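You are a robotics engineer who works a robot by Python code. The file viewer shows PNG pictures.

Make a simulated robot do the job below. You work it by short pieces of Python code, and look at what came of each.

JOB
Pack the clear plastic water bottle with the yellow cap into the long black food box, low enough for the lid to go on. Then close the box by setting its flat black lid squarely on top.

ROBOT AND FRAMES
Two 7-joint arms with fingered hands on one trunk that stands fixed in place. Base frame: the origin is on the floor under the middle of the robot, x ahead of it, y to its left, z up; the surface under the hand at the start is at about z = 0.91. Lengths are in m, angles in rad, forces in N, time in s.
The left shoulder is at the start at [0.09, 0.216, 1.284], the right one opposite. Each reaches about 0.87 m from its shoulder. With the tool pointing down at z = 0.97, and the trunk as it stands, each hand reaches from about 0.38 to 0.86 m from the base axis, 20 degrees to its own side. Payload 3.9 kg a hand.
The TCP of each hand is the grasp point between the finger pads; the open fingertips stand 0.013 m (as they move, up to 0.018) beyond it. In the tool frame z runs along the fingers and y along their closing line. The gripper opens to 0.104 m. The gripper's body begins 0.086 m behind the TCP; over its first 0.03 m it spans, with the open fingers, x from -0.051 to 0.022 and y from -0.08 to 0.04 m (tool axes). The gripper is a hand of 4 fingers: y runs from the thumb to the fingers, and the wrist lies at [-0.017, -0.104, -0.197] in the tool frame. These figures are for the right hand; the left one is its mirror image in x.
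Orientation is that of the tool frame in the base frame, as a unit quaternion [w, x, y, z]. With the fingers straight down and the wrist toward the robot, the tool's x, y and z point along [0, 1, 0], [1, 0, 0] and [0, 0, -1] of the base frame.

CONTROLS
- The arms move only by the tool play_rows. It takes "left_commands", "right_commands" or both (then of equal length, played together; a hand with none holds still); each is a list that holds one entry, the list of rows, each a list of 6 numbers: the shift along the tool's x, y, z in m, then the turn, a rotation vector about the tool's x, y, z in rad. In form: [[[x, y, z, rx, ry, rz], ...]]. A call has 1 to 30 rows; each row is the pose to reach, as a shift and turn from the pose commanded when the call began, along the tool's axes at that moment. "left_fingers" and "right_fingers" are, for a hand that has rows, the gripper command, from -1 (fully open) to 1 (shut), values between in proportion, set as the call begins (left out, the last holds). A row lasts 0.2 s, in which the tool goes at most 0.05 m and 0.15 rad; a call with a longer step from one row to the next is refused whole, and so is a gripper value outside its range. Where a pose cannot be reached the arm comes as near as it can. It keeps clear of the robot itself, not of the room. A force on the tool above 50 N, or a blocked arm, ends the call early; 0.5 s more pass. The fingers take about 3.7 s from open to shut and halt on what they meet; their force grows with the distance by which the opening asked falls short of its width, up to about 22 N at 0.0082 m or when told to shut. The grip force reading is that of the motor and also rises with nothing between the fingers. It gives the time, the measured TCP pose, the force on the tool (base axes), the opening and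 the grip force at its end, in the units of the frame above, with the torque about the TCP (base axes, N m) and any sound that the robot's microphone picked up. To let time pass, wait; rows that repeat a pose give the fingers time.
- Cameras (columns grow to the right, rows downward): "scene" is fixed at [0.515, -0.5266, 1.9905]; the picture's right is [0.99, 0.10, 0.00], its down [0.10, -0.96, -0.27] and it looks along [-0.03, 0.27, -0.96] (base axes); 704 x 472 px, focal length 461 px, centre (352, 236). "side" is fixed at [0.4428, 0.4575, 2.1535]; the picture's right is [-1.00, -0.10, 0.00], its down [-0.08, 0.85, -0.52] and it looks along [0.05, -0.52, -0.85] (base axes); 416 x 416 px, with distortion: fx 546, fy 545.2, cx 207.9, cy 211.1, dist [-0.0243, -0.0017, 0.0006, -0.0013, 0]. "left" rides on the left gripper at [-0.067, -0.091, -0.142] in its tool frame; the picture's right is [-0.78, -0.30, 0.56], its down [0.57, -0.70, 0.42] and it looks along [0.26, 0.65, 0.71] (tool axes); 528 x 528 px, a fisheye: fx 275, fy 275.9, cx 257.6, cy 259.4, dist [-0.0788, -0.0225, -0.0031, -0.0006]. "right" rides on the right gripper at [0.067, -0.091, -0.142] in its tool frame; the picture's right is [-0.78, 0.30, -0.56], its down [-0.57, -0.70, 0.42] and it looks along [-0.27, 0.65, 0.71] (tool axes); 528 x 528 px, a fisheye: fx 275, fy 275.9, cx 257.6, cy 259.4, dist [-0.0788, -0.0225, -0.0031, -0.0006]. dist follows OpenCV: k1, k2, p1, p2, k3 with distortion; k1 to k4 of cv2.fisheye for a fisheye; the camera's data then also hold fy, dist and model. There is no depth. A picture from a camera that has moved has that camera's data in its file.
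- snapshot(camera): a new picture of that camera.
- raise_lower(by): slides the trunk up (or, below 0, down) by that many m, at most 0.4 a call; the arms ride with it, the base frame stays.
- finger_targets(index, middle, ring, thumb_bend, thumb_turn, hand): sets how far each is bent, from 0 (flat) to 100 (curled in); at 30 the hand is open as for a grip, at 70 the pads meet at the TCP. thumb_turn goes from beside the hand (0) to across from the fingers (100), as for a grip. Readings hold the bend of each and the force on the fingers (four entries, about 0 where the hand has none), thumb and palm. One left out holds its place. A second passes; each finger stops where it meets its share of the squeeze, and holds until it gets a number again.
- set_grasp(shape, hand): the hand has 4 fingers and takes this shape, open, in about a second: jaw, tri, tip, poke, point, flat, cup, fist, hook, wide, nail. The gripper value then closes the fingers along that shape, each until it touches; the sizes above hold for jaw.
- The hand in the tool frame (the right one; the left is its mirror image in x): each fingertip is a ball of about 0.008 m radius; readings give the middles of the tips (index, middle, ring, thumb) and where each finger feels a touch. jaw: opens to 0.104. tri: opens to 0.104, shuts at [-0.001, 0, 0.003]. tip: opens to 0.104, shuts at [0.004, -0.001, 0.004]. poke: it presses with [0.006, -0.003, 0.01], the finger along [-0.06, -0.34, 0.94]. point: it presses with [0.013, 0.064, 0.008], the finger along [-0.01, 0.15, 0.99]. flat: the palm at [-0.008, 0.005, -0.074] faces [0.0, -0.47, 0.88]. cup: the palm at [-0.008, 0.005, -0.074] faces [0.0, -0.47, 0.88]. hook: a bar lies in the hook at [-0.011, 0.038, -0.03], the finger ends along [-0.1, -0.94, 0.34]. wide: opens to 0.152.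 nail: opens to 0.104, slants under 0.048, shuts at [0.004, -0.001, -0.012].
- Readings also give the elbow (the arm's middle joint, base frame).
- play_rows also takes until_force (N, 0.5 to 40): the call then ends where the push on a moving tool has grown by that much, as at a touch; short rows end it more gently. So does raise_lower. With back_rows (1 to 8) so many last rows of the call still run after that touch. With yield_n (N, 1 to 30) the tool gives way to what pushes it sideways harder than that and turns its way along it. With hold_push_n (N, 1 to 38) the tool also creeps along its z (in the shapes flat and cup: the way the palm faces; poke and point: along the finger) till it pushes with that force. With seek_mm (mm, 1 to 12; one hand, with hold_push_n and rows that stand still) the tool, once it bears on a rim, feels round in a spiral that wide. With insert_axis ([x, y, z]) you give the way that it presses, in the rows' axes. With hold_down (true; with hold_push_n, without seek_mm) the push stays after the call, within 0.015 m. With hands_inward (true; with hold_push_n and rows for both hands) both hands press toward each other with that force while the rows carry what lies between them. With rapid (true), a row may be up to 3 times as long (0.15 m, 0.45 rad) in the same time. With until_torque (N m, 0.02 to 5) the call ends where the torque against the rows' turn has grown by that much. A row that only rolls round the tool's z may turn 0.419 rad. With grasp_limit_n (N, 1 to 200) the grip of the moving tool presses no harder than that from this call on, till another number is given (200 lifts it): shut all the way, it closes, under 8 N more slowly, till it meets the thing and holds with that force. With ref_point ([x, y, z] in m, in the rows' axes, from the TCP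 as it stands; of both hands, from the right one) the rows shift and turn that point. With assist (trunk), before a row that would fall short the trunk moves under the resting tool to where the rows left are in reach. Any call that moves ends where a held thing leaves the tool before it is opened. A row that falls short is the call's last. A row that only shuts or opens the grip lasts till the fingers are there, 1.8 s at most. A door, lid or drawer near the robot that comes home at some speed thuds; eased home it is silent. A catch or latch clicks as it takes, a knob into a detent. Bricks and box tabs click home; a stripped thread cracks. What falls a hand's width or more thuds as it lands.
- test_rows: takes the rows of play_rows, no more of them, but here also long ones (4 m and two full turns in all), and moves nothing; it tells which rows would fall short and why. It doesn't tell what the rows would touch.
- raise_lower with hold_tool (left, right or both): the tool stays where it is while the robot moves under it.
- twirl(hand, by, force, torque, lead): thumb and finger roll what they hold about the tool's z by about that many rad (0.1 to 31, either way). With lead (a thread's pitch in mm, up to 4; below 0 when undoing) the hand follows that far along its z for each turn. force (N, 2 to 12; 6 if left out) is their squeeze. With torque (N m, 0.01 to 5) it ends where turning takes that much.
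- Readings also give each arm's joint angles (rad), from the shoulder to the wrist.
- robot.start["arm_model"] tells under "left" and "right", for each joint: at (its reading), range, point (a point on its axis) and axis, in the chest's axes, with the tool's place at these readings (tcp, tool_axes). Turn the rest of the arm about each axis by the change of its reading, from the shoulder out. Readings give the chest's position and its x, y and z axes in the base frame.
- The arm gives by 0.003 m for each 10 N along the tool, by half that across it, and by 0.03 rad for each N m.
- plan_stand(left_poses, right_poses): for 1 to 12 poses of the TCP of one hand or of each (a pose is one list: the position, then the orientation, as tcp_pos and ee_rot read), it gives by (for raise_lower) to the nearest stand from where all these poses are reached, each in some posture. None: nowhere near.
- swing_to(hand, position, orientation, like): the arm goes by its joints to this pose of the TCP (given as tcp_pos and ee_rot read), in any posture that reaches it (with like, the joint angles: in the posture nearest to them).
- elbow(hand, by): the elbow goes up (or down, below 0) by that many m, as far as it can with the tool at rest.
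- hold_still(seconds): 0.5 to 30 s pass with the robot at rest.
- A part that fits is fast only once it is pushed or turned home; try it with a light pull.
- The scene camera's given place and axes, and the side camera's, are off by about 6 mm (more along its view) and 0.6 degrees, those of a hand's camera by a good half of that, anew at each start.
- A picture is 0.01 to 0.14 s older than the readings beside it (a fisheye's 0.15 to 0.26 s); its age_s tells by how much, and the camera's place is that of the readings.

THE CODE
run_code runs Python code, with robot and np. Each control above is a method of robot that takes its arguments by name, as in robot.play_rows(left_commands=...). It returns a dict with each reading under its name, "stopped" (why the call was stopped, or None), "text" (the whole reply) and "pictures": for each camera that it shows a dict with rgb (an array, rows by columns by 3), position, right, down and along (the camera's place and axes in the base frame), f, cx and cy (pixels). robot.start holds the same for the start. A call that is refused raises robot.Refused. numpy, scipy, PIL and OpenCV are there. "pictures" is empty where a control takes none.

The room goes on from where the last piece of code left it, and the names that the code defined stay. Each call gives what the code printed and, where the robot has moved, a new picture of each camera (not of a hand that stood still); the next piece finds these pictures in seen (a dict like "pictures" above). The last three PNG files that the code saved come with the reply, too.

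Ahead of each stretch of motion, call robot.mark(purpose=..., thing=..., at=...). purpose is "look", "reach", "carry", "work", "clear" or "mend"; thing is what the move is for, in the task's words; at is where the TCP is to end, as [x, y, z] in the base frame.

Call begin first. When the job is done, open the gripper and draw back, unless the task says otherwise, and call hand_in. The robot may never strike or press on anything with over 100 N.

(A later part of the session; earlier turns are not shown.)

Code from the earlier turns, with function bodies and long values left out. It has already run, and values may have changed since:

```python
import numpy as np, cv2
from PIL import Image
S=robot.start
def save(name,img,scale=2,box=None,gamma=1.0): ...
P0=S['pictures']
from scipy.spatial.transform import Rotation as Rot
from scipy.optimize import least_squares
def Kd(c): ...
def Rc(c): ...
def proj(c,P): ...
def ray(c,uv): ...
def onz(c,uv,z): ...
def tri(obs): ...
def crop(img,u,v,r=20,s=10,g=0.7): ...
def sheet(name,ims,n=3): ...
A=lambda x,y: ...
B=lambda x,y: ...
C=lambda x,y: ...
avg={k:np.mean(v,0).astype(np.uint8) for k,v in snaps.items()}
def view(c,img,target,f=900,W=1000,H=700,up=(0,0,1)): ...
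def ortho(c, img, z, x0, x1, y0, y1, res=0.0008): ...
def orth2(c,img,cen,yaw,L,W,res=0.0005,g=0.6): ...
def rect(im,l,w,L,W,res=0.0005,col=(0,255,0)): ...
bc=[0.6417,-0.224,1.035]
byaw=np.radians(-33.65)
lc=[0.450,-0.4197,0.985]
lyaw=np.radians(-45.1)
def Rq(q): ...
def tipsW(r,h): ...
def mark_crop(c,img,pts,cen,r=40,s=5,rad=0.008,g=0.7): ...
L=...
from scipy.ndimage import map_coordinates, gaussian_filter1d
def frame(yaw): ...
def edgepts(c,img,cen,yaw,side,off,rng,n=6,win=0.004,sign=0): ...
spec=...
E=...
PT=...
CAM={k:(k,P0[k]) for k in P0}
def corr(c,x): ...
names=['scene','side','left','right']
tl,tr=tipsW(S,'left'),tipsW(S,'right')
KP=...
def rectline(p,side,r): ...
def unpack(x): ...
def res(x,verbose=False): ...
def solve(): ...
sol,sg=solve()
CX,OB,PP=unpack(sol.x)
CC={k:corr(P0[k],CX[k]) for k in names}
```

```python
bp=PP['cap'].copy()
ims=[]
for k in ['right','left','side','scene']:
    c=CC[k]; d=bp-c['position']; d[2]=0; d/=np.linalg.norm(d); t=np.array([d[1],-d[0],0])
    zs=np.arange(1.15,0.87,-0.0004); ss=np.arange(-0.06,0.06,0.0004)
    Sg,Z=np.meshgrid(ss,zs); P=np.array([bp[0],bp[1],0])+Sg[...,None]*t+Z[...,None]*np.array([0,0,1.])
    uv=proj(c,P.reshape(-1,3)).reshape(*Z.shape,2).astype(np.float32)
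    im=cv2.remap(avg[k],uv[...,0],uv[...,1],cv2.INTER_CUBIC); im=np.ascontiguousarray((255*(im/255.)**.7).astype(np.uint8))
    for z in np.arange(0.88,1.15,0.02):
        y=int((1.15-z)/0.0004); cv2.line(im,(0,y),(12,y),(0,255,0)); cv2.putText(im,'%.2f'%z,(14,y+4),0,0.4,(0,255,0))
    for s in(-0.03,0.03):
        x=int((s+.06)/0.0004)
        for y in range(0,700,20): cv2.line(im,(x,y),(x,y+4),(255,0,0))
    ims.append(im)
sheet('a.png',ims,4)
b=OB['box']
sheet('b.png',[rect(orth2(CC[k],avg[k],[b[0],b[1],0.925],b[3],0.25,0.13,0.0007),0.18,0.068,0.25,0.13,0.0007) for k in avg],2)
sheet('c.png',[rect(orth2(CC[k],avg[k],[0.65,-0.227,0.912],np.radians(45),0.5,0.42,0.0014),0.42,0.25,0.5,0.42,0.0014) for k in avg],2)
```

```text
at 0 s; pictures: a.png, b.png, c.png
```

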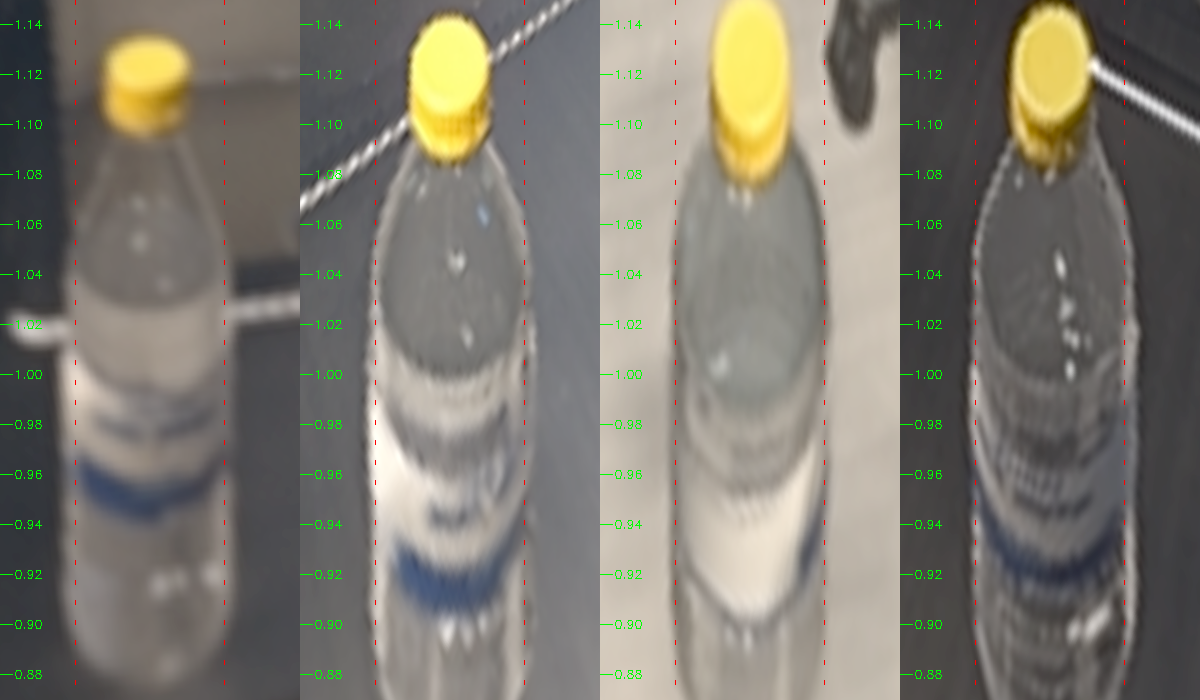

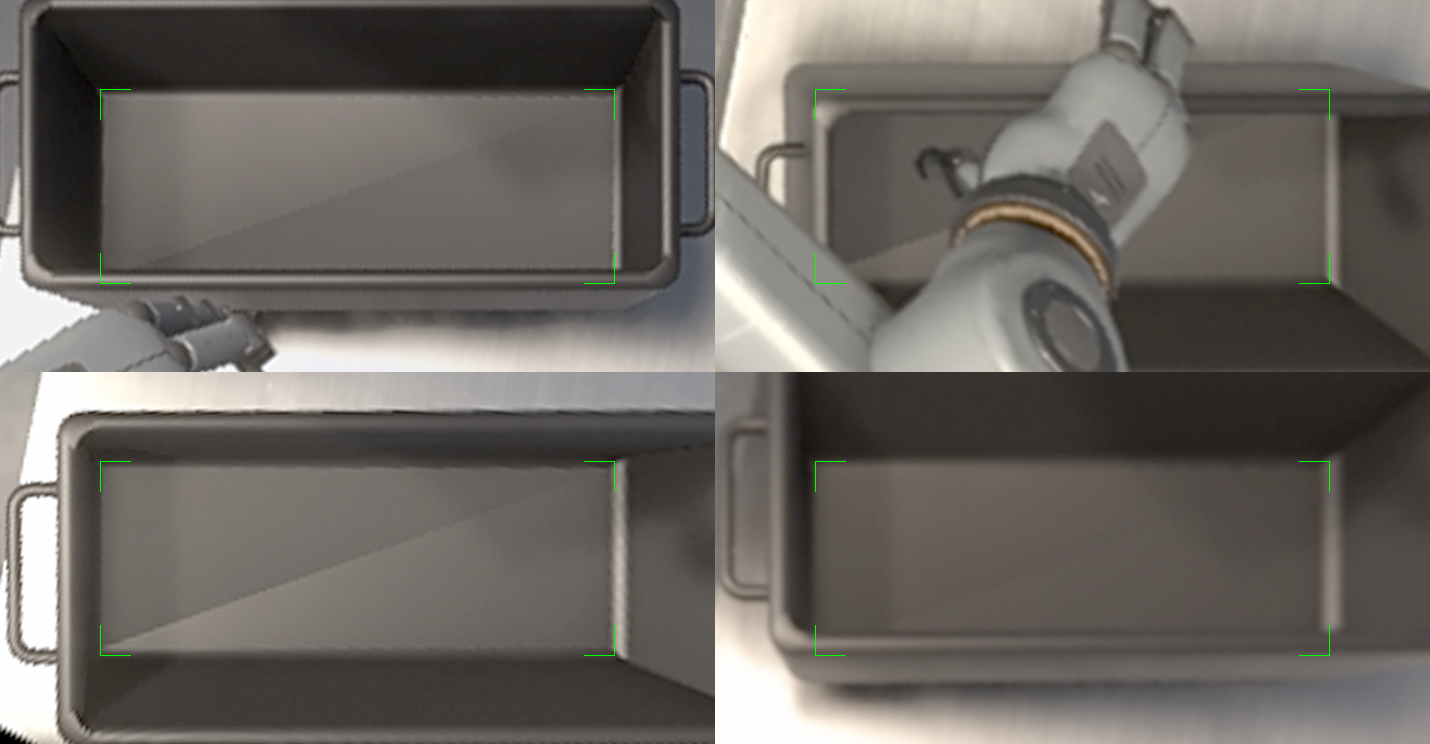

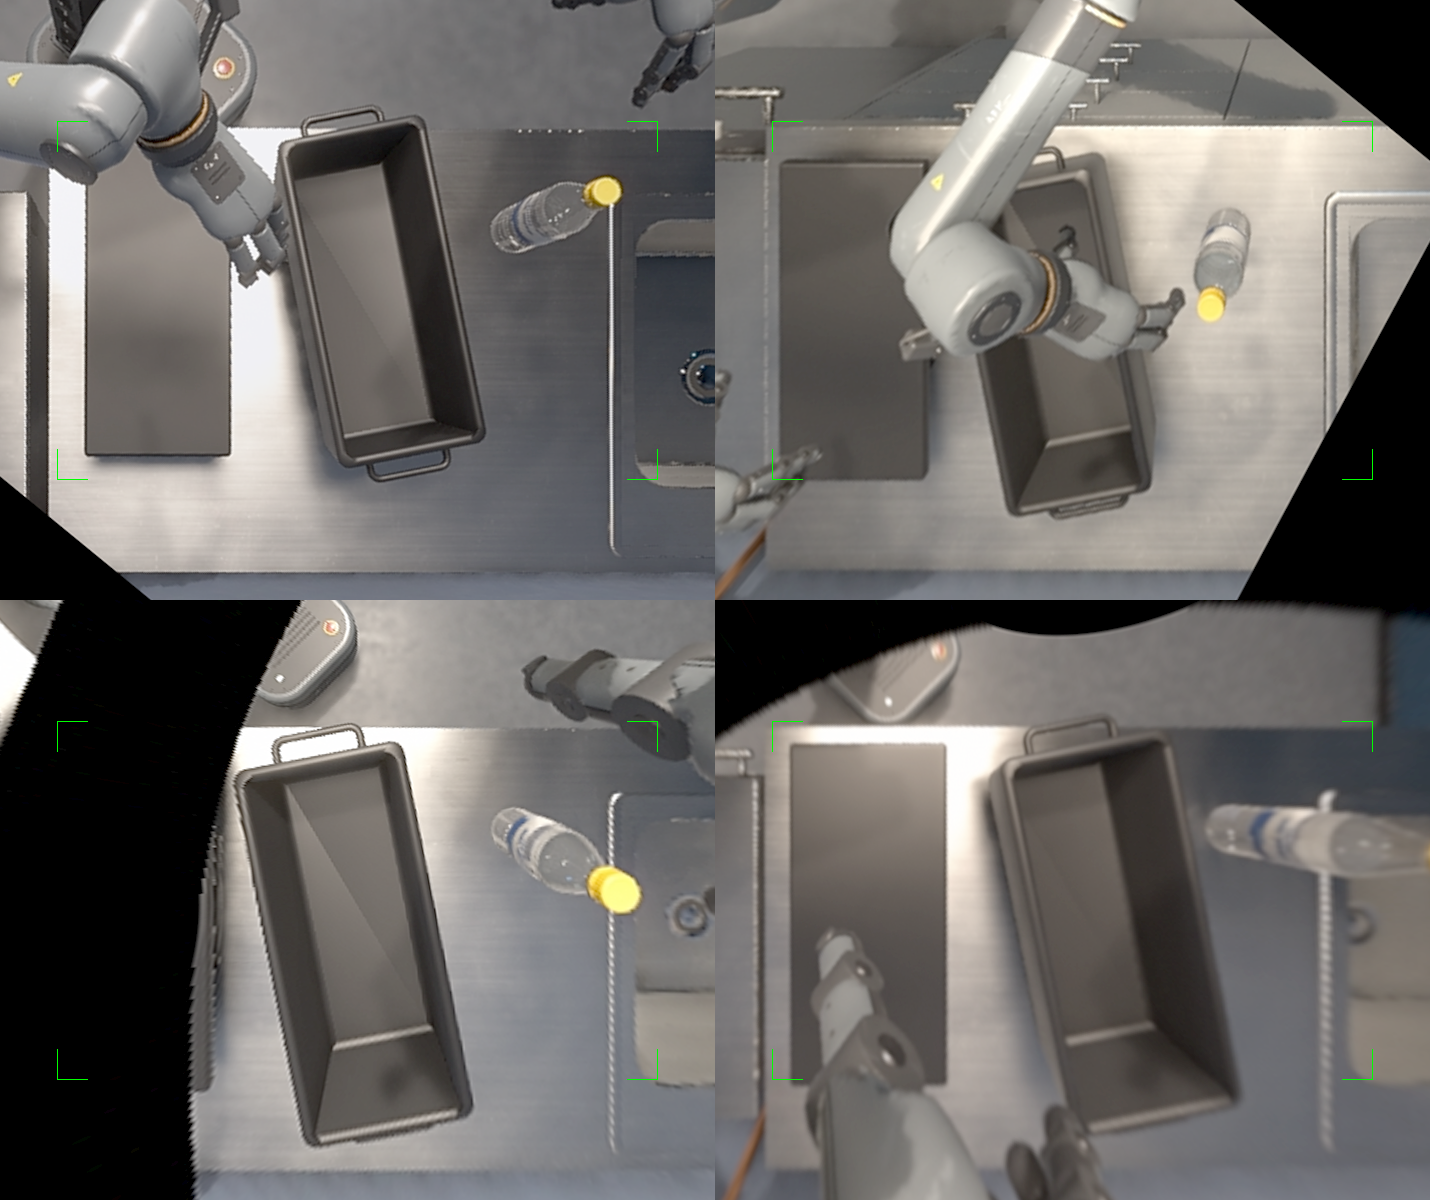

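```python
AM=S['arm_model']
def fk(h,q,chest=None,full=False):
    m=AM[h]; chest=np.array(S['chest position']) if chest is None else np.array(chest)
    R=np.eye(3);t=np.zeros(3);pts=[];axs=[]
    for i in range(7):
        a=np.array(m['axis'][i]);a/=np.linalg.norm(a);p=np.array(m['point'][i])
        pts.append(R@p+t+chest);axs.append(R@a)
        Ri=cv2.Rodrigues(a*(q[i]-m['at'][i]))[0]; t=R@(p-Ri@p)+t; R=R@Ri
    T=np.array(m['tool_axes']).T
    out=(R@np.array(m['tcp'])+t+chest,R@T)
    return out+(np.array(pts),np.array(axs)) if full else out
def rv(R): return Rot.from_matrix(R).as_rotvec()
def RV(v): return Rot.from_rotvec(v).as_matrix()
def ik(h,p,R,q0,chest=None,it=60,null=0.0):
    lim=np.array(AM[h]['range']);q=np.array(q0,float)
    for i in range(it):
        pp,RR,pts,axs=fk(h,q,chest,True); e=np.r_[p-pp,0.3*rv(R@RR.T)]
        if np.linalg.norm(e)<1e-4 and (null==0 or i>8): break
        J=np.vstack([np.cross(axs,pp-pts).T,0.3*axs.T]); w=np.ones(7)
        for _ in range(3):
            Jw=J*w; Ji=Jw.T@np.linalg.inv(Jw@Jw.T+1e-4*np.eye(6)); dq=Ji@e
            bad=((q+dq<lim[:,0]+.03)|(q+dq>lim[:,1]-.03))&(w>0)
            if not bad.any(): break
            w[bad]=0
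        if null and i<6:
            g=np.exp(-(q-lim[:,0])/0.25)-np.exp(-(lim[:,1]-q)/0.25); nv=np.linalg.svd(J)[2][-1]; dq=dq+null*nv*(nv@g)
        dq*=min(1,0.3/np.abs(dq).max()); q=np.clip(q+dq,lim[:,0]+.03,lim[:,1]-.03)
    return q,np.linalg.norm(e)
def margin(h,q):
    lim=np.array(AM[h]['range']);return np.minimum(q-lim[:,0],lim[:,1]-q)
def Rxz(x,z):
    x=np.array(x,float);z=np.array(z,float);return np.array([x,np.cross(z,x),z]).T
def quat(R):
    q=Rot.from_matrix(R).as_quat();return [q[3],q[0],q[1],q[2]]
def interp(a,b,dp=0.03,dr=0.1):
    w=rv(b[1]@a[1].T);n=max(1,int(np.ceil(max(np.linalg.norm(b[0]-a[0])/dp,np.linalg.norm(w)/dr))))
    return [(a[0]+(b[0]-a[0])*i/n,RV(w*i/n)@a[1]) for i in range(1,n+1)]
def pose(r,h): return np.array(r[h+'_tcp_pos']),Rq(r[h+'_ee_rot'])
def follow(h,q,wps,chest=None,null=0.1,verbose=True):
    cur=fk(h,q,chest);qs=[]
    for w in wps:
        me=0;mm=9
        for p,R in interp(cur,w):
            q,e=ik(h,p,R,q,chest,null=null);me=max(me,e);mm=min(mm,margin(h,q).min())
        cur=w;pts=fk(h,q,chest,True)[2];qs.append(q)
        if verbose: print('   q',q.round(2),'err %.3f marg %.2f'%(me,mm),'elb',pts[3].round(2),'wr',pts[5].round(2))
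    return qs
Z=np.array([0,0,1.]);u,v=frame(OB['box'][3]);bcen=np.array([*OB['box'][:2],0])
e_,n_=frame(OB['lid'][3]);lcen=np.array([*OB['lid'][:2],0])
G=np.array([bp[0],bp[1],1.0])
for ang in(-45,-60,-80,-100):
    a=frame(np.radians(ang))[0];Rg=Rxz(-Z,a)
    for nm,Rf in(('A',Rxz(-u,-Z)),('B',Rxz(u,-Z))):
        print(ang,nm,'turns',np.linalg.norm(rv(Rg@pose(S,'left')[1].T)).round(2),np.linalg.norm(rv(Rf@Rg.T)).round(2))
        F=bcen-0.05*u
        follow('left',S['left_joint angles'],[(G-0.09*a,Rg),(G,Rg),(G+0.13*Z,Rg),(F+1.12*Z,Rf),(F+0.958*Z,Rf)])
```

```text
-45 A turns 1.72 1.58
   q [ 0.06 -0.2  -0.16  1.46 -1.02 -0.04  2.4 ] err 0.015 marg 0.19 elb [0.12 0.16 0.98] wr [0.46 0.13 0.99]
   q [ 0.32 -0.23 -0.11  1.2  -1.2  -0.1   2.59] err 0.034 marg 0.17 elb [0.18 0.15 1.  ] wr [0.52 0.08 1.02]
   q [ 0.43 -0.09 -0.32  1.41 -0.89 -0.4   2.49] err 0.024 marg 0.15 elb [0.21 0.18 1.01] wr [0.52 0.06 1.11]
   q [ 1.94 -0.34 -1.65  0.4   1.53 -1.72  2.03] err 0.018 marg 0.03 elb [0.29 0.   1.3 ] wr [ 0.52 -0.26  1.32]
   q [ 1.52 -0.31 -1.4   0.46  1.01 -1.58  2.06] err 0.056 marg 0.07 elb [0.31 0.04 1.22] wr [ 0.55 -0.21  1.18]
-45 B turns 1.72 3.01
   q [ 0.06 -0.2  -0.16  1.46 -1.02 -0.04  2.4 ] err 0.015 marg 0.19 elb [0.12 0.16 0.98] wr [0.46 0.13 0.99]
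   q [ 0.32 -0.23 -0.11  1.2  -1.2  -0.1   2.59] err 0.034 marg 0.17 elb [0.18 0.15 1.  ] wr [0.52 0.08 1.02]
   q [ 0.43 -0.09 -0.32  1.41 -0.89 -0.4   2.49] err 0.024 marg 0.15 elb [0.21 0.18 1.01] wr [0.52 0.06 1.11]
   q [ 1.8   0.07 -2.19  0.36  0.08  1.41  1.39] err 0.047 marg 0.04 elb [0.36 0.12 1.31] wr [ 0.65 -0.07  1.32]
   q [ 1.53  0.07 -2.13  0.34 -0.03  1.31  1.21] err 0.082 marg 0.30 elb [0.37 0.14 1.23] wr [ 0.66 -0.03  1.17]
-60 A turns 1.64 1.62
   q [ 0.21  0.19 -0.35  1.4  -0.38  0.05  2.2 ] err 0.000 marg 0.45 elb [0.16 0.26 0.99] wr [0.5  0.19 0.98]
   q [ 0.4  -0.07 -0.26  1.13 -0.38  0.07  2.  ] err 0.000 marg 0.33 elb [0.21 0.19 1.01] wr [0.55 0.12 0.98]
   q [ 0.49  0.16 -0.44  1.48 -0.25 -0.3   2.17] err 0.000 marg 0.38 elb [0.24 0.24 1.02] wr [0.55 0.12 1.11]
   q [ 1.94 -0.34 -1.64  0.41  1.51 -1.73  2.03] err 0.018 marg 0.04 elb [0.29 0.01 1.3 ] wr [ 0.52 -0.26  1.32]
   q [ 1.55 -0.31 -1.49  0.46  1.11 -1.56  2.08] err 0.054 marg 0.07 elb [0.31 0.04 1.22] wr [ 0.55 -0.21  1.17]
-60 B turns 1.64 2.82
   q [ 0.21  0.19 -0.35  1.4  -0.38  0.05  2.2 ] err 0.000 marg 0.45 elb [0.16 0.26 0.99] wr [0.5  0.19 0.98]
   q [ 0.4  -0.07 -0.26  1.13 -0.38  0.07  2.  ] err 0.000 marg 0.33 elb [0.21 0.19 1.01] wr [0.55 0.12 0.98]
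   q [ 0.49  0.16 -0.44  1.48 -0.25 -0.3   2.17] err 0.000 marg 0.38 elb [0.24 0.24 1.02] wr [0.55 0.12 1.11]
   q [ 1.78  0.12 -1.94  0.41 -0.19  1.4   1.45] err 0.046 marg 0.04 elb [0.37 0.13 1.31] wr [ 0.65 -0.08  1.32]
   q [ 1.45  0.12 -1.61  0.42 -0.64  1.24  1.36] err 0.079 marg 0.38 elb [0.37 0.15 1.22] wr [ 0.65 -0.04  1.17]
-80 A turns 1.58 1.72
   q [ 0.8   0.79 -1.24  1.27  0.99  0.46  1.75] err 0.000 marg 0.53 elb [0.28 0.38 1.13] wr [0.58 0.26 0.98]
   q [ 0.83  0.56 -1.15  1.17  1.04  0.33  1.59] err 0.000 marg 0.97 elb [0.3  0.32 1.11] wr [0.6  0.17 0.98]
   q [ 0.72  0.59 -0.71  1.5   1.01 -0.12  1.47] err 0.000 marg 0.99 elb [0.29 0.34 1.1 ] wr [0.6  0.17 1.11]
   q [ 1.96 -0.33 -1.68  0.42  1.57 -1.72  2.03] err 0.018 marg 0.06 elb [0.29 0.01 1.31] wr [ 0.52 -0.26  1.32]
   q [ 1.57 -0.31 -1.55  0.46  1.2  -1.54  2.08] err 0.054 marg 0.07 elb [0.31 0.04 1.23] wr [ 0.55 -0.21  1.18]
-80 B turns 1.58 2.58
   q [ 0.8   0.79 -1.24  1.27  0.99  0.46  1.75] err 0.000 marg 0.53 elb [0.28 0.38 1.13] wr [0.58 0.26 0.98]
   q [ 0.83  0.56 -1.15  1.17  1.04  0.33  1.59] err 0.000 marg 0.97 elb [0.3  0.32 1.11] wr [0.6  0.17 0.98]
   q [ 0.72  0.59 -0.71  1.5   1.01 -0.12  1.47] err 0.000 marg 0.99 elb [0.29 0.34 1.1 ] wr [0.6  0.17 1.11]
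   q [ 1.78  0.1  -2.27  0.31  0.19  1.47  1.34] err 0.077 marg 0.04 elb [0.37 0.13 1.3 ] wr [ 0.67 -0.04  1.32]
   q [ 1.52  0.1  -2.26  0.3   0.12  1.38  1.14] err 0.115 marg 0.26 elb [0.37 0.15 1.23] wr [0.68 0.01 1.17]
-100 A turns 1.58 1.87
   q [ 0.93  0.21  0.37  0.53  1.55 -1.21 -0.11] err 0.019 marg 0.49 elb [0.33 0.25 1.12] wr [0.66 0.29 0.99]
   q [ 1.04  0.11  0.37  0.36  1.56 -1.12 -0.23] err 0.014 marg 0.32 elb [0.35 0.22 1.14] wr [0.66 0.21 0.98]
   q [ 0.82  0.11  0.13  1.1   1.46 -1.05  0.38] err 0.000 marg 0.46 elb [0.31 0.22 1.09] wr [0.67 0.21 1.11]
   q [ 1.98 -0.33 -1.75  0.41  1.66 -1.7   2.04] err 0.020 marg 0.06 elb [0.29 0.01 1.31] wr [ 0.53 -0.25  1.32]
   q [ 1.58 -0.29 -1.51  0.47  1.2  -1.56  2.07] err 0.059 marg 0.08 elb [0.31 0.04 1.23] wr [ 0.56 -0.21  1.18]
-100 B turns 1.58 2.35
   q [ 0.93  0.21  0.37  0.53  1.55 -1.21 -0.11] err 0.019 marg 0.49 elb [0.33 0.25 1.12] wr [0.66 0.29 0.99]
   q [ 1.04  0.11  0.37  0.36  1.56 -1.12 -0.23] err 0.014 marg 0.32 elb [0.35 0.22 1.14] wr [0.66 0.21 0.98]
   q [ 0.82  0.11  0.13  1.1   1.46 -1.05  0.38] err 0.000 marg 0.46 elb [0.31 0.22 1.09] wr [0.67 0.21 1.11]
   q [ 1.73 -0.02 -1.    0.46  1.99 -1.5  -1.33] err 0.038 marg 0.12 elb [0.35 0.09 1.31] wr [ 0.65 -0.1   1.32]
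   q [ 1.52  0.   -1.3   0.52  2.13 -1.24 -1.45] err 0.051 marg 0.38 elb [0.36 0.11 1.24] wr [ 0.65 -0.07  1.17]
at 0 s; pictures: none, as the robot has not moved
```

```python
last=S
CMD={h:pose(S,h) for h in('left','right')}
def rows(base,path): return [list(map(float,np.r_[base[1].T@(p-base[0]),rv(base[1].T@R)])) for p,R in path]
def test(left=None,right=None):
    kw={}
    if left: kw['left_commands']=[rows(CMD['left'],left)]
    if right: kw['right_commands']=[rows(CMD['right'],right)]
    r=robot.test_rows(**kw); print('  TEST:',r['text']); return r
a=frame(np.radians(-68))[0];Rg=Rxz(-Z,a);G=np.array([bp[0],bp[1],0.992])+0.005*a
for tilt,roll,du in[(0,0,-0.09),(0,10,-0.09),(4,8,-0.088),(8,8,-0.088),(12,8,-0.085)]:
    Rf=Rxz(-u,-Z); Rf=RV(-v*np.radians(tilt))@RV(-u*np.radians(roll))@Rf
    Rm=RV(-v*np.radians(12))@Rf
    F=bcen+du*u
    print(tilt,roll,du,'z axis',Rf[:,2]@u,Rf[:,2]@v)
    W=[(G-0.1*a+0.02*Z,Rg),(G,Rg),(G+0.12*Z,Rg),(F+1.11*Z,Rm),(F+0.955*Z,Rf)]
    follow('left',S['left_joint angles'],W)
    test(left=W)
def lidposes(cen,yaw,z,gap=0.0,lean=8,along=0.0,hw=0.0976,toe=0.0):
    e,n=frame(yaw);out={}
    for h,s in(('left',1),('right',-1)):
        tips=np.array([[-s*0.0115,0.059,0.003],[0,-0.0597,0.001]])
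        R=Rxz(n,-Z); R=RV(-s*e*np.radians(lean))@R
        d=R@(tips[0]-tips[1]);d/=np.linalg.norm(d);ax=np.cross(d,e);R=RV(ax/np.linalg.norm(ax)*np.arcsin(np.linalg.norm(ax)))@R
        R=RV(s*Z*toe)@R
        mid=np.array([cen[0],cen[1],z])+s*n*(hw+0.008+gap)+along*e
        out[h]=(mid-R@tips.mean(0),R)
    return out
seq=[lidposes(lcen,OB['lid'][3],1.08,0.025),lidposes(lcen,OB['lid'][3],0.957,0.02),lidposes(lcen,OB['lid'][3],0.957),lidposes(lcen,OB['lid'][3],1.07),lidposes(bcen,OB['box'][3],1.07),lidposes(bcen,OB['box'][3],1.026)]
for h in('left','right'):
    print(h,seq[2][h]);follow(h,S[h+'_joint angles'],[s[h] for s in seq])
test(left=[s['left'] for s in seq],right=[s['right'] for s in seq]);
```

```text
0 0 -0.09 z axis 0.0 0.0
   q [ 0.34  0.46 -0.54  1.42  0.11  0.09  2.02] err 0.000 marg 0.48 elb [0.2  0.33 1.02] wr [0.53 0.23 1.  ]
   q [ 0.49  0.16 -0.51  1.12  0.1   0.11  1.85] err 0.000 marg 0.56 elb [0.24 0.24 1.02] wr [0.57 0.14 0.98]
   q [ 0.54  0.28 -0.51  1.44  0.12 -0.2   1.95] err 0.000 marg 0.58 elb [0.25 0.27 1.04] wr [0.57 0.14 1.1 ]
   q [ 1.68  0.01 -1.33  1.18  1.05 -1.89  2.46] err 0.000 marg 0.05 elb [0.36 0.1  1.29] wr [ 0.47 -0.23  1.3 ]
   q [ 1.61 -0.37 -1.72  0.54  1.33 -1.62  2.24] err 0.000 marg 0.04 elb [0.3  0.02 1.23] wr [ 0.5  -0.25  1.15]
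  TEST: left hand would fall short: row 5 (row 5: the arm would meet the robot's body; short by 0.029 m and 0.035 rad; no clear posture reaches the last pose from here; it does with the tool turned by [-0.14, -0.209, 0.0] rad about the base axes; with assist the robot looks for a place from which the rows are in reach)
left fingertips at the last pose, as now bent (base frame): [[0.618, -0.134, 0.952], [0.6, -0.121, 0.951], [0.58, -0.107, 0.955], [0.542, -0.226, 0.954]]
0 10 -0.09 z axis -5.558601147348286e-18 -0.17364817766693036
   q [ 0.34  0.46 -0.54  1.42  0.11  0.09  2.02] err 0.000 marg 0.48 elb [0.2  0.33 1.02] wr [0.53 0.23 1.  ]
   q [ 0.49  0.16 -0.51  1.12  0.1   0.11  1.85] err 0.000 marg 0.56 elb [0.24 0.24 1.02] wr [0.57 0.14 0.98]
   q [ 0.54  0.28 -0.51  1.44  0.12 -0.2   1.95] err 0.000 marg 0.58 elb [0.25 0.27 1.04] wr [0.57 0.14 1.1 ]
   q [ 1.5   0.03 -1.11  1.23  0.89 -1.91  2.36] err 0.000 marg 0.05 elb [0.36 0.12 1.25] wr [ 0.49 -0.2   1.31]
   q [ 1.54 -0.19 -1.51  0.76  1.23 -1.61  2.26] err 0.000 marg 0.15 elb [0.33 0.06 1.23] wr [ 0.52 -0.22  1.17]
  TEST: every row is in reach
left fingertips at the last pose, as now bent (base frame): [[0.618, -0.136, 0.942], [0.599, -0.122, 0.94], [0.58, -0.108, 0.944], [0.542, -0.226, 0.964]]
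4 8 -0.088 z axis 0.06907760853681698 -0.13917310096006544
   q [ 0.34  0.46 -0.54  1.42  0.11  0.09  2.02] err 0.000 marg 0.48 elb [0.2  0.33 1.02] wr [0.53 0.23 1.  ]
   q [ 0.49  0.16 -0.51  1.12  0.1   0.11  1.85] err 0.000 marg 0.56 elb [0.24 0.24 1.02] wr [0.57 0.14 0.98]
   q [ 0.54  0.28 -0.51  1.44  0.12 -0.2   1.95] err 0.000 marg 0.58 elb [0.25 0.27 1.04] wr [0.57 0.14 1.1 ]
   q [ 1.43  0.01 -1.07  1.28  0.73 -1.93  2.37] err 0.000 marg 0.06 elb [0.36 0.12 1.23] wr [ 0.47 -0.2   1.31]
   q [ 1.48 -0.15 -1.47  0.88  1.08 -1.63  2.34] err 0.000 marg 0.12 elb [0.34 0.08 1.22] wr [ 0.51 -0.22  1.16]
  TEST: every row is in reach
left fingertips at the last pose, as now bent (base frame): [[0.62, -0.137, 0.944], [0.602, -0.123, 0.942], [0.582, -0.109, 0.944], [0.544, -0.227, 0.962]]
8 8 -0.088 z axis 0.13781867790849955 -0.13917310096006547
   q [ 0.34  0.46 -0.54  1.42  0.11  0.09  2.02] err 0.000 marg 0.48 elb [0.2  0.33 1.02] wr [0.53 0.23 1.  ]
   q [ 0.49  0.16 -0.51  1.12  0.1   0.11  1.85] err 0.000 marg 0.56 elb [0.24 0.24 1.02] wr [0.57 0.14 0.98]
   q [ 0.54  0.28 -0.51  1.44  0.12 -0.2   1.95] err 0.000 marg 0.58 elb [0.25 0.27 1.04] wr [0.57 0.14 1.1 ]
   q [ 1.36  0.01 -1.05  1.34  0.62 -1.93  2.38] err 0.000 marg 0.08 elb [0.36 0.13 1.21] wr [ 0.46 -0.19  1.3 ]
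   q [ 1.41 -0.09 -1.41  1.    0.94 -1.65  2.4 ] err 0.000 marg 0.12 elb [0.34 0.1  1.2 ] wr [ 0.5  -0.22  1.16]
  TEST: every row is in reach
left fingertips at the last pose, as now bent (base frame): [[0.621, -0.137, 0.945], [0.603, -0.124, 0.941], [0.583, -0.11, 0.942], [0.543, -0.227, 0.962]]
12 8 -0.085 z axis 0.205888308534897 -0.13917310096006544
   q [ 0.34  0.46 -0.54  1.42  0.11  0.09  2.02] err 0.000 marg 0.48 elb [0.2  0.33 1.02] wr [0.53 0.23 1.  ]
   q [ 0.49  0.16 -0.51  1.12  0.1   0.11  1.85] err 0.000 marg 0.56 elb [0.24 0.24 1.02] wr [0.57 0.14 0.98]
   q [ 0.54  0.28 -0.51  1.44  0.12 -0.2   1.95] err 0.000 marg 0.58 elb [0.25 0.27 1.04] wr [0.57 0.14 1.1 ]
   q [ 1.17 -0.13 -0.88  1.32  0.23 -1.95  2.23] err 0.000 marg 0.06 elb [0.33 0.11 1.16] wr [ 0.45 -0.19  1.29]
   q [ 1.22 -0.13 -1.21  1.02  0.58 -1.71  2.34] err 0.000 marg 0.08 elb [0.33 0.1  1.16] wr [ 0.49 -0.21  1.16]
  TEST: every row is in reach
left fingertips at the last pose, as now bent (base frame): [[0.624, -0.139, 0.946], [0.606, -0.126, 0.94], [0.586, -0.112, 0.939], [0.545, -0.228, 0.962]]
left (array([ 0.53  , -0.3464,  0.9582]), array([[ 0.6282,  0.7733, -0.0859],
       [ 0.7654, -0.6341, -0.1097],
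       [-0.1393,  0.0032, -0.9902]]))
   q [ 1.69 -0.01 -1.39  1.08  1.24 -0.91  0.93] err 0.000 marg 0.39 elb [0.35 0.1  1.29] wr [ 0.49 -0.23  1.27]
   q [ 1.53 -0.14 -1.58  0.93  1.14 -0.71  0.99] err 0.000 marg 0.26 elb [0.34 0.08 1.23] wr [ 0.49 -0.23  1.15]
   q [ 1.54 -0.18 -1.59  0.91  1.13 -0.72  1.02] err 0.000 marg 0.22 elb [0.33 0.07 1.23] wr [ 0.48 -0.25  1.15]
   q [ 1.73 -0.06 -1.45  1.07  1.26 -0.87  0.99] err 0.000 marg 0.26 elb [0.35 0.08 1.29] wr [ 0.48 -0.25  1.26]
   q [ 1.59  0.31 -1.43  1.01  1.41 -0.83  0.66] err 0.000 marg 0.41 elb [0.38 0.19 1.28] wr [ 0.64 -0.05  1.26]
   q [ 1.53  0.28 -1.46  0.97  1.37 -0.77  0.67] err 0.000 marg 0.68 elb [0.38 0.19 1.26] wr [ 0.64 -0.05  1.22]
right (array([ 0.3723, -0.5043,  0.9582]), array([[ 0.7647,  0.635 ,  0.1096],
       [ 0.6292, -0.7725,  0.086 ],
       [ 0.1393,  0.0032, -0.9902]]))
   q [-0.71  0.96  0.99  2.15 -2.15  1.42 -2.38] err 0.000 marg 0.26 elb [-0.07 -0.46  1.16] wr [ 0.25 -0.47  1.27]
   q [-0.74  0.85  0.69  2.1  -2.37  1.14 -2.33] err 0.000 marg 0.36 elb [-0.09 -0.44  1.14] wr [ 0.26 -0.47  1.15]
   q [-0.69  0.89  0.64  2.11 -2.41  1.17 -2.27] err 0.000 marg 0.40 elb [-0.07 -0.45  1.14] wr [ 0.27 -0.45  1.15]
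   q [-0.69  1.02  0.92  2.16 -2.18  1.4  -2.28] err 0.000 marg 0.35 elb [-0.06 -0.47  1.17] wr [ 0.27 -0.45  1.26]
   q [ 0.62  1.31 -0.41  1.83 -2.26  1.45 -1.88] err 0.000 marg 0.36 elb [ 0.2  -0.48  1.22] wr [ 0.48 -0.29  1.26]
   q [ 0.6   1.3  -0.5   1.82 -2.3   1.36 -1.83] err 0.000 marg 0.56 elb [ 0.2  -0.48  1.22] wr [ 0.48 -0.29  1.22]
  TEST: every row is in reach
left fingertips at the last pose, as now bent (base frame): [[0.758, -0.173, 1.026], [0.77, -0.154, 1.022], [0.781, -0.132, 1.023], [0.659, -0.106, 1.026]]
right fingertips at the last pose, as now bent (base frame): [[0.641, -0.348, 1.026], [0.628, -0.366, 1.022], [0.611, -0.384, 1.023], [0.542, -0.281, 1.026]]
at 0 s; pictures: scene, side
```

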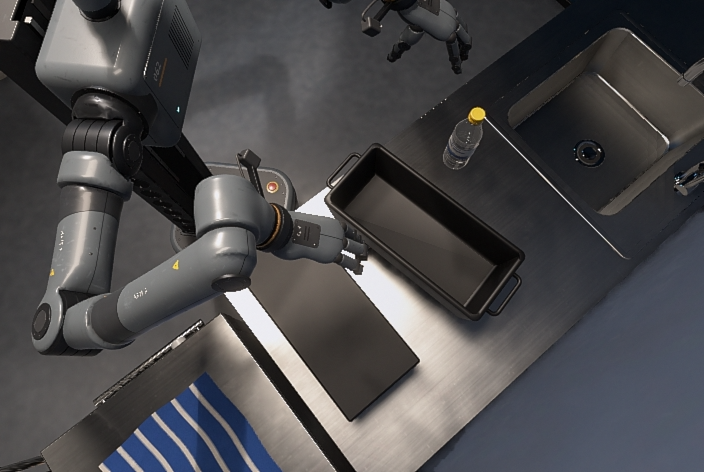

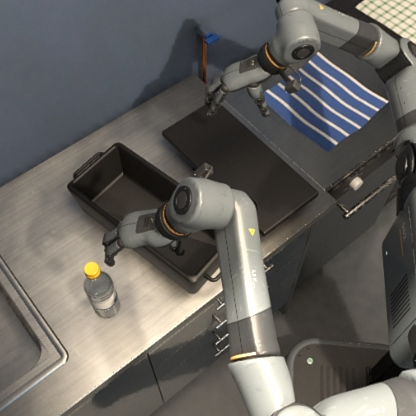

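```python
from scipy.interpolate import PchipInterpolator
from scipy.ndimage import gaussian_filter1d as gf
def smooth(start,wps,dp=0.035,dr=0.12,N=None,blend=0.08,ease=0.18):
    W=[start]+list(wps);P=np.array([w[0] for w in W]);Rv=np.array([rv(w[1]@start[1].T) for w in W])
    d=[max(np.linalg.norm(W[i+1][0]-W[i][0])/dp,np.linalg.norm(rv(W[i+1][1]@W[i][1].T))/dr,1e-3) for i in range(len(wps))]
    t=np.r_[0,np.cumsum(d)];T=t[-1];M=600;tt=np.linspace(0,T,M)
    X=np.stack([np.interp(tt,t,c) for c in np.c_[P,Rv].T],1)
    if blend:
        Xp=np.vstack([2*X[0]-X[:0:-1],X,2*X[-1]-X[-2::-1]]);X=gf(Xp,blend*M/2,axis=0)[M-1:2*M-1]
    if N is None: N=max(2,int(np.ceil(T/(1-ease))))
    s=np.linspace(0,1,1000);vel=np.clip(np.minimum(s,1-s)/max(ease,1e-6),0.1,1);cs=np.r_[0,np.cumsum(vel[1:])];cs/=cs[-1]
    k=np.interp(np.arange(1,N+1)/N,s,cs)*T
    Y=np.stack([np.interp(k,tt,c) for c in X.T],1)
    return [(y[:3],RV(y[3:])@start[1]) for y in Y]
def handspheres(h,tips=None):
    s=1 if h=='right' else -1
    tips=np.array(S[h+'_fingertips']) if tips is None else np.array(tips)
    sp=[(t,0.011) for t in tips]
    for t in tips[:3]: sp.append((np.array([t[0],max(t[1],0.055),-0.03]),0.013));sp.append((np.array([t[0],0.035,-0.065]),0.014))
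    sp+=[(np.array([0,-0.05,-0.035]),0.014),(np.array([0,-0.04,-0.07]),0.022),(np.array([-s*0.015,0.0,-0.095]),0.036),(np.array([-s*0.015,-0.045,-0.125]),0.042),(np.array([-s*0.017,-0.104,-0.197]),0.05),(np.array([-s*0.017,-0.137,-0.241]),0.065),(np.array([s*0.067,-0.091,-0.142]),0.025)]
    return sp
def dbox(p):
    q=p-bcen;x,y=abs(q@u),abs(q@v);z=p[2]
    out=np.hypot(max(x-.211,0),max(y-.0954,0));k=np.clip((z-.925)/.098,0,1)
    inn=max(0,min(.183+.014*k-x,.068+.014*k-y));return np.hypot(max(out,inn),max(z-1.023,0))
def dbottle(p): return np.hypot(max(0,np.linalg.norm(p[:2]-bp[:2])-0.033),max(0,p[2]-1.124))
def dcounter(p): return np.hypot(max(0,0.38-p@e_),max(0,p[2]-0.912))
def dlid(p):
    q=p-lcen;return np.linalg.norm([max(0,abs(q@e_)-.214),max(0,abs(q@n_)-.098),max(0,p[2]-.967)])
def clear(h,path,fs,tips=None,extra=[]):
    for f in fs: print(h,f.__name__,[int(1000*min(f(p+R@c)-r for c,r in handspheres(h,tips)+extra)) for p,R in path])
def steps(base,path):
    W=[base]+path;return max(np.linalg.norm(b[0]-a[0]) for a,b in zip(W,W[1:])).round(3),max(np.linalg.norm(rv(b[1]@a[1].T)) for a,b in zip(W,W[1:])).round(3),len(path)
def slerp(A,B,t): return RV(t*rv(B@A.T))@A
R0=CMD['left'][1]
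pl=smooth(CMD['left'],[(np.array([0.665,0.10,1.11]),slerp(R0,Rg,0.68)),(G-0.075*a+0.008*Z,Rg),(G,Rg)],dp=0.028,dr=0.12)
Rwait=lidposes(lcen,OB['lid'][3],1.04,0.028)['right']
pr=smooth(CMD['right'],[Rwait],N=len(pl))
print(steps(CMD['left'],pl),steps(CMD['right'],pr))
clear('left',pl,[dbox,dbottle,dcounter]);clear('right',pr,[dlid])
test(pl,pr);
```

```text
(np.float64(0.028), np.float64(0.118), 20) (np.float64(0.018), np.float64(0.054), 20)
left dbox [230, 224, 213, 200, 187, 175, 166, 158, 153, 150, 146, 136, 126, 120, 115, 107, 93, 82, 76, 74]
left dbottle [129, 122, 110, 95, 81, 69, 60, 53, 51, 55, 61, 59, 54, 49, 44, 33, 20, 15, 13, 11]
left dcounter [334, 327, 316, 298, 278, 258, 238, 219, 199, 179, 158, 133, 107, 80, 56, 38, 29, 24, 23, 23]
right dlid [268, 263, 254, 242, 229, 216, 203, 191, 178, 165, 152, 139, 126, 113, 100, 89, 79, 73, 71, 70]
  TEST: every row is in reach
left fingertips at the last pose, as now bent (base frame): [[0.791, 0.013, 1.004], [0.793, 0.012, 0.981], [0.791, 0.016, 0.957], [0.68, -0.03, 0.992]]
right fingertips at the last pose, as now bent (base frame): [[0.4, -0.562, 1.04], [0.383, -0.577, 1.036], [0.363, -0.591, 1.037], [0.315, -0.477, 1.04]]
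at 0 s; pictures: scene, side
```

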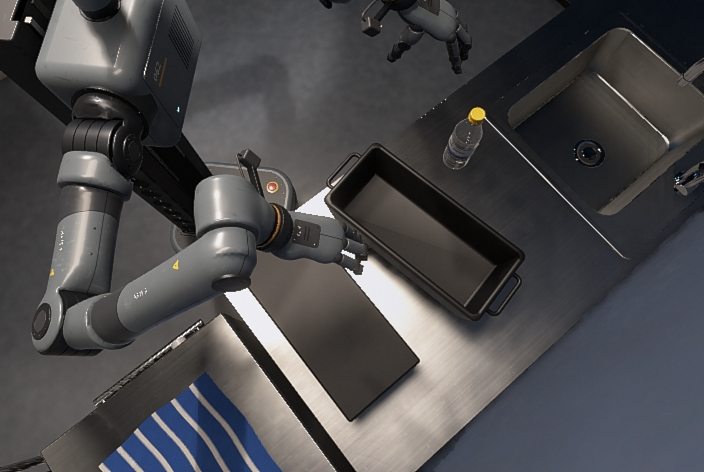

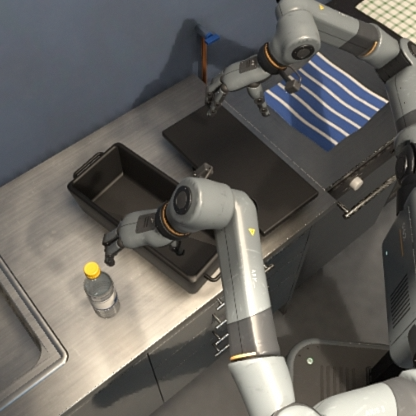

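```python
LOG=[]
def play(left=None,right=None,show=True,**kw):
    global last
    if left: kw['left_commands']=[rows(CMD['left'],left)]
    if right: kw['right_commands']=[rows(CMD['right'],right)]
    r=robot.play_rows(**kw); last=r; LOG.append(r)
    for h,pth in(('left',left),('right',right)):
        if pth:
            m=pose(r,h)
            print(h,'err mm',(1000*(m[0]-pth[-1][0])).round(1),'rad',rv(m[1]@pth[-1][1].T).round(3))
            CMD[h]=m if r['stopped'] else pth[-1]
    if show: print(r['text'])
    return r
robot.mark(purpose='reach',thing='clear plastic water bottle with the yellow cap',at=G.tolist())
r=play(pl,pr)
```

```text
left err mm [-0.2  0.8  0.3] rad [ 0.001 -0.001 -0.001]
right err mm [0.9 2.4 1.2] rad [-0.003  0.004 -0.001]
time_s: 4.5
left_tcp_pos: [0.7354, -0.006, 0.9923]
left_ee_rot: [0.586, 0.396, 0.586, -0.395]
left_ft_force: [0.4, -0.6, 0.1]
left_ft_torque: [-0.05, 0.02, 0.01]
left_width: 0.1037
left_grip_force: 0.0
left_shape: jaw
left_bend: [30.0, 30.0, 30.0, 30.0, 98.0]
left_finger forces: [0.0, 0.0, 0.1, 0.0, 0.0, 0.0]
left_fingertips: [[-0.0116, 0.0586, 0.003], [0.0107, 0.0598, 0.0042], [0.035, 0.0596, -0.0002], [-0.001, -0.0597, 0.0012]]
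left_joint angles: [0.489, 0.169, -0.52, 1.152, 0.213, 0.086, 1.747]
left_elbow: [0.2357, 0.244, 1.0203]
right_tcp_pos: [0.3534, -0.5217, 1.0424]
right_ee_rot: [-0.021, 0.939, 0.336, 0.064]
right_ft_force: [0.0, 0.5, -0.1]
right_ft_torque: [0.0, 0.05, -0.02]
right_width: 0.1037
right_grip_force: 0.0
right_shape: jaw
right_bend: [30.0, 30.0, 30.0, 30.0, 98.0]
right_finger forces: [0.0, 0.0, 0.0, 0.0, 0.0, 0.1]
right_fingertips: [[0.0112, 0.0594, 0.0029], [-0.0104, 0.0605, 0.0038], [-0.0354, 0.06, -0.0004], [-0.0004, -0.0597, 0.001]]
right_joint angles: [-0.595, 0.773, 0.902, 2.173, -2.306, 1.443, -2.482]
right_elbow: [-0.0638, -0.4313, 1.1088]
left joints allow a turn about the tool's z of: [0.698, -2.094]
right joints allow a turn about the tool's z of: [5.585, -0.349]
trunk travel left (down, up): [-0.716, 0.224]
chest position: [0.0001, 0.0006, 1.2636]
chest axes: [[1.0, 0.0, -0.0001], [0.0, 1.0, 0.0], [0.0001, 0.0, 1.0]]
at 4 s; pictures: scene, right, left, side
```

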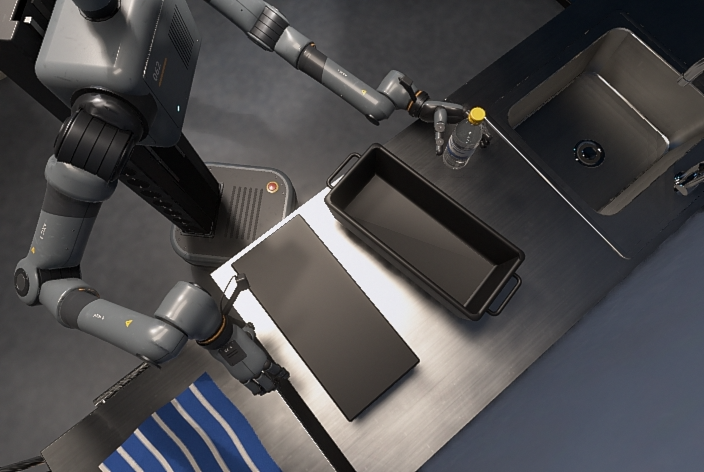

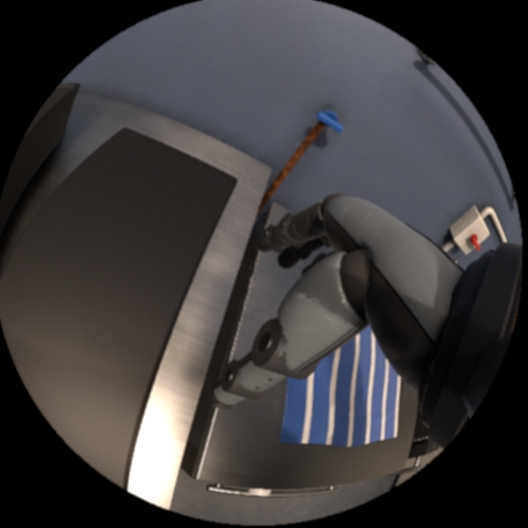

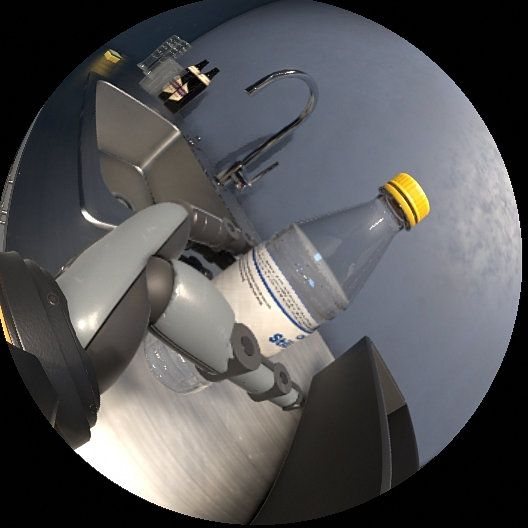

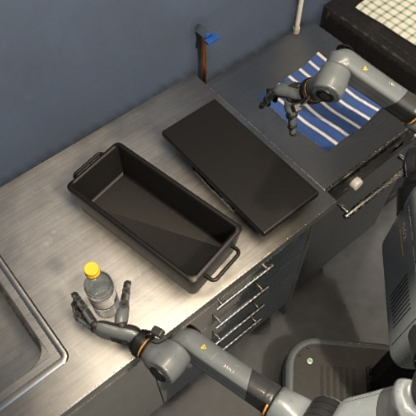

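```python
def shots(keys=('scene','side','left','right'),n=5):
    out={}
    for k in keys:
        ps=[robot.snapshot(camera=k)['pictures'][k] for i in range(n)]
        c=dict(ps[-1]);c['rgb']=np.mean([p['rgb'] for p in ps],0).astype(np.uint8);out[k]=c
    return out
P1=shots()
def draw(c,polys,scale=2,box=None,g=0.7):
    img=c['rgb'];box=box or (0,0,img.shape[1],img.shape[0])
    im=cv2.resize(img[box[1]:box[3],box[0]:box[2]],None,fx=scale,fy=scale,interpolation=cv2.INTER_CUBIC)
    im=np.ascontiguousarray((255*(im/255.)**g).astype(np.uint8))
    for pl_ in polys:
        ok=((pl_-c['position'])@c['along'])/np.linalg.norm(pl_-c['position'],axis=1)>0.4
        q=(proj(c,pl_)-box[:2]+.5)*scale
        for p in q[ok]: cv2.circle(im,(int(p[0]),int(p[1])),1,(0,255,0),-1)
    return im
def circ(p,r,ax=Z,n=40):
    a1=np.cross(ax,[0.3,0.9,0.1]);a1/=np.linalg.norm(a1);a2=np.cross(ax,a1);t=np.linspace(0,2*np.pi,n)[:,None];return p+r*(a1*np.cos(t)+a2*np.sin(t))
def rectpts(p,dz=0,n=30):
    e,nn=frame(p[3]);c=np.array([p[0],p[1],p[2]+dz]);K=[c+sx*p[4]*e+sy*p[5]*nn for sx,sy in((1,1),(1,-1),(-1,-1),(-1,1),(1,1))]
    return np.vstack([np.linspace(K[i],K[i+1],n) for i in range(4)])
polys=[circ(np.r_[bp[:2],z],r) for z,r in((1.124,.016),(1.04,.032),(0.92,.0325))]+[rectpts(OB['box']),rectpts(OB['lid'])]
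Image.fromarray(draw(corr(P1['left'],CX['left']),polys)).save('a.png')
Image.fromarray(draw(corr(P1['right'],CX['right']),polys)).save('b.png')
save('c.png',P1['side']['rgb'],7,(155,90,330,250),0.55)
```

```text
at 4 s; pictures: a.png, b.png, c.png
```

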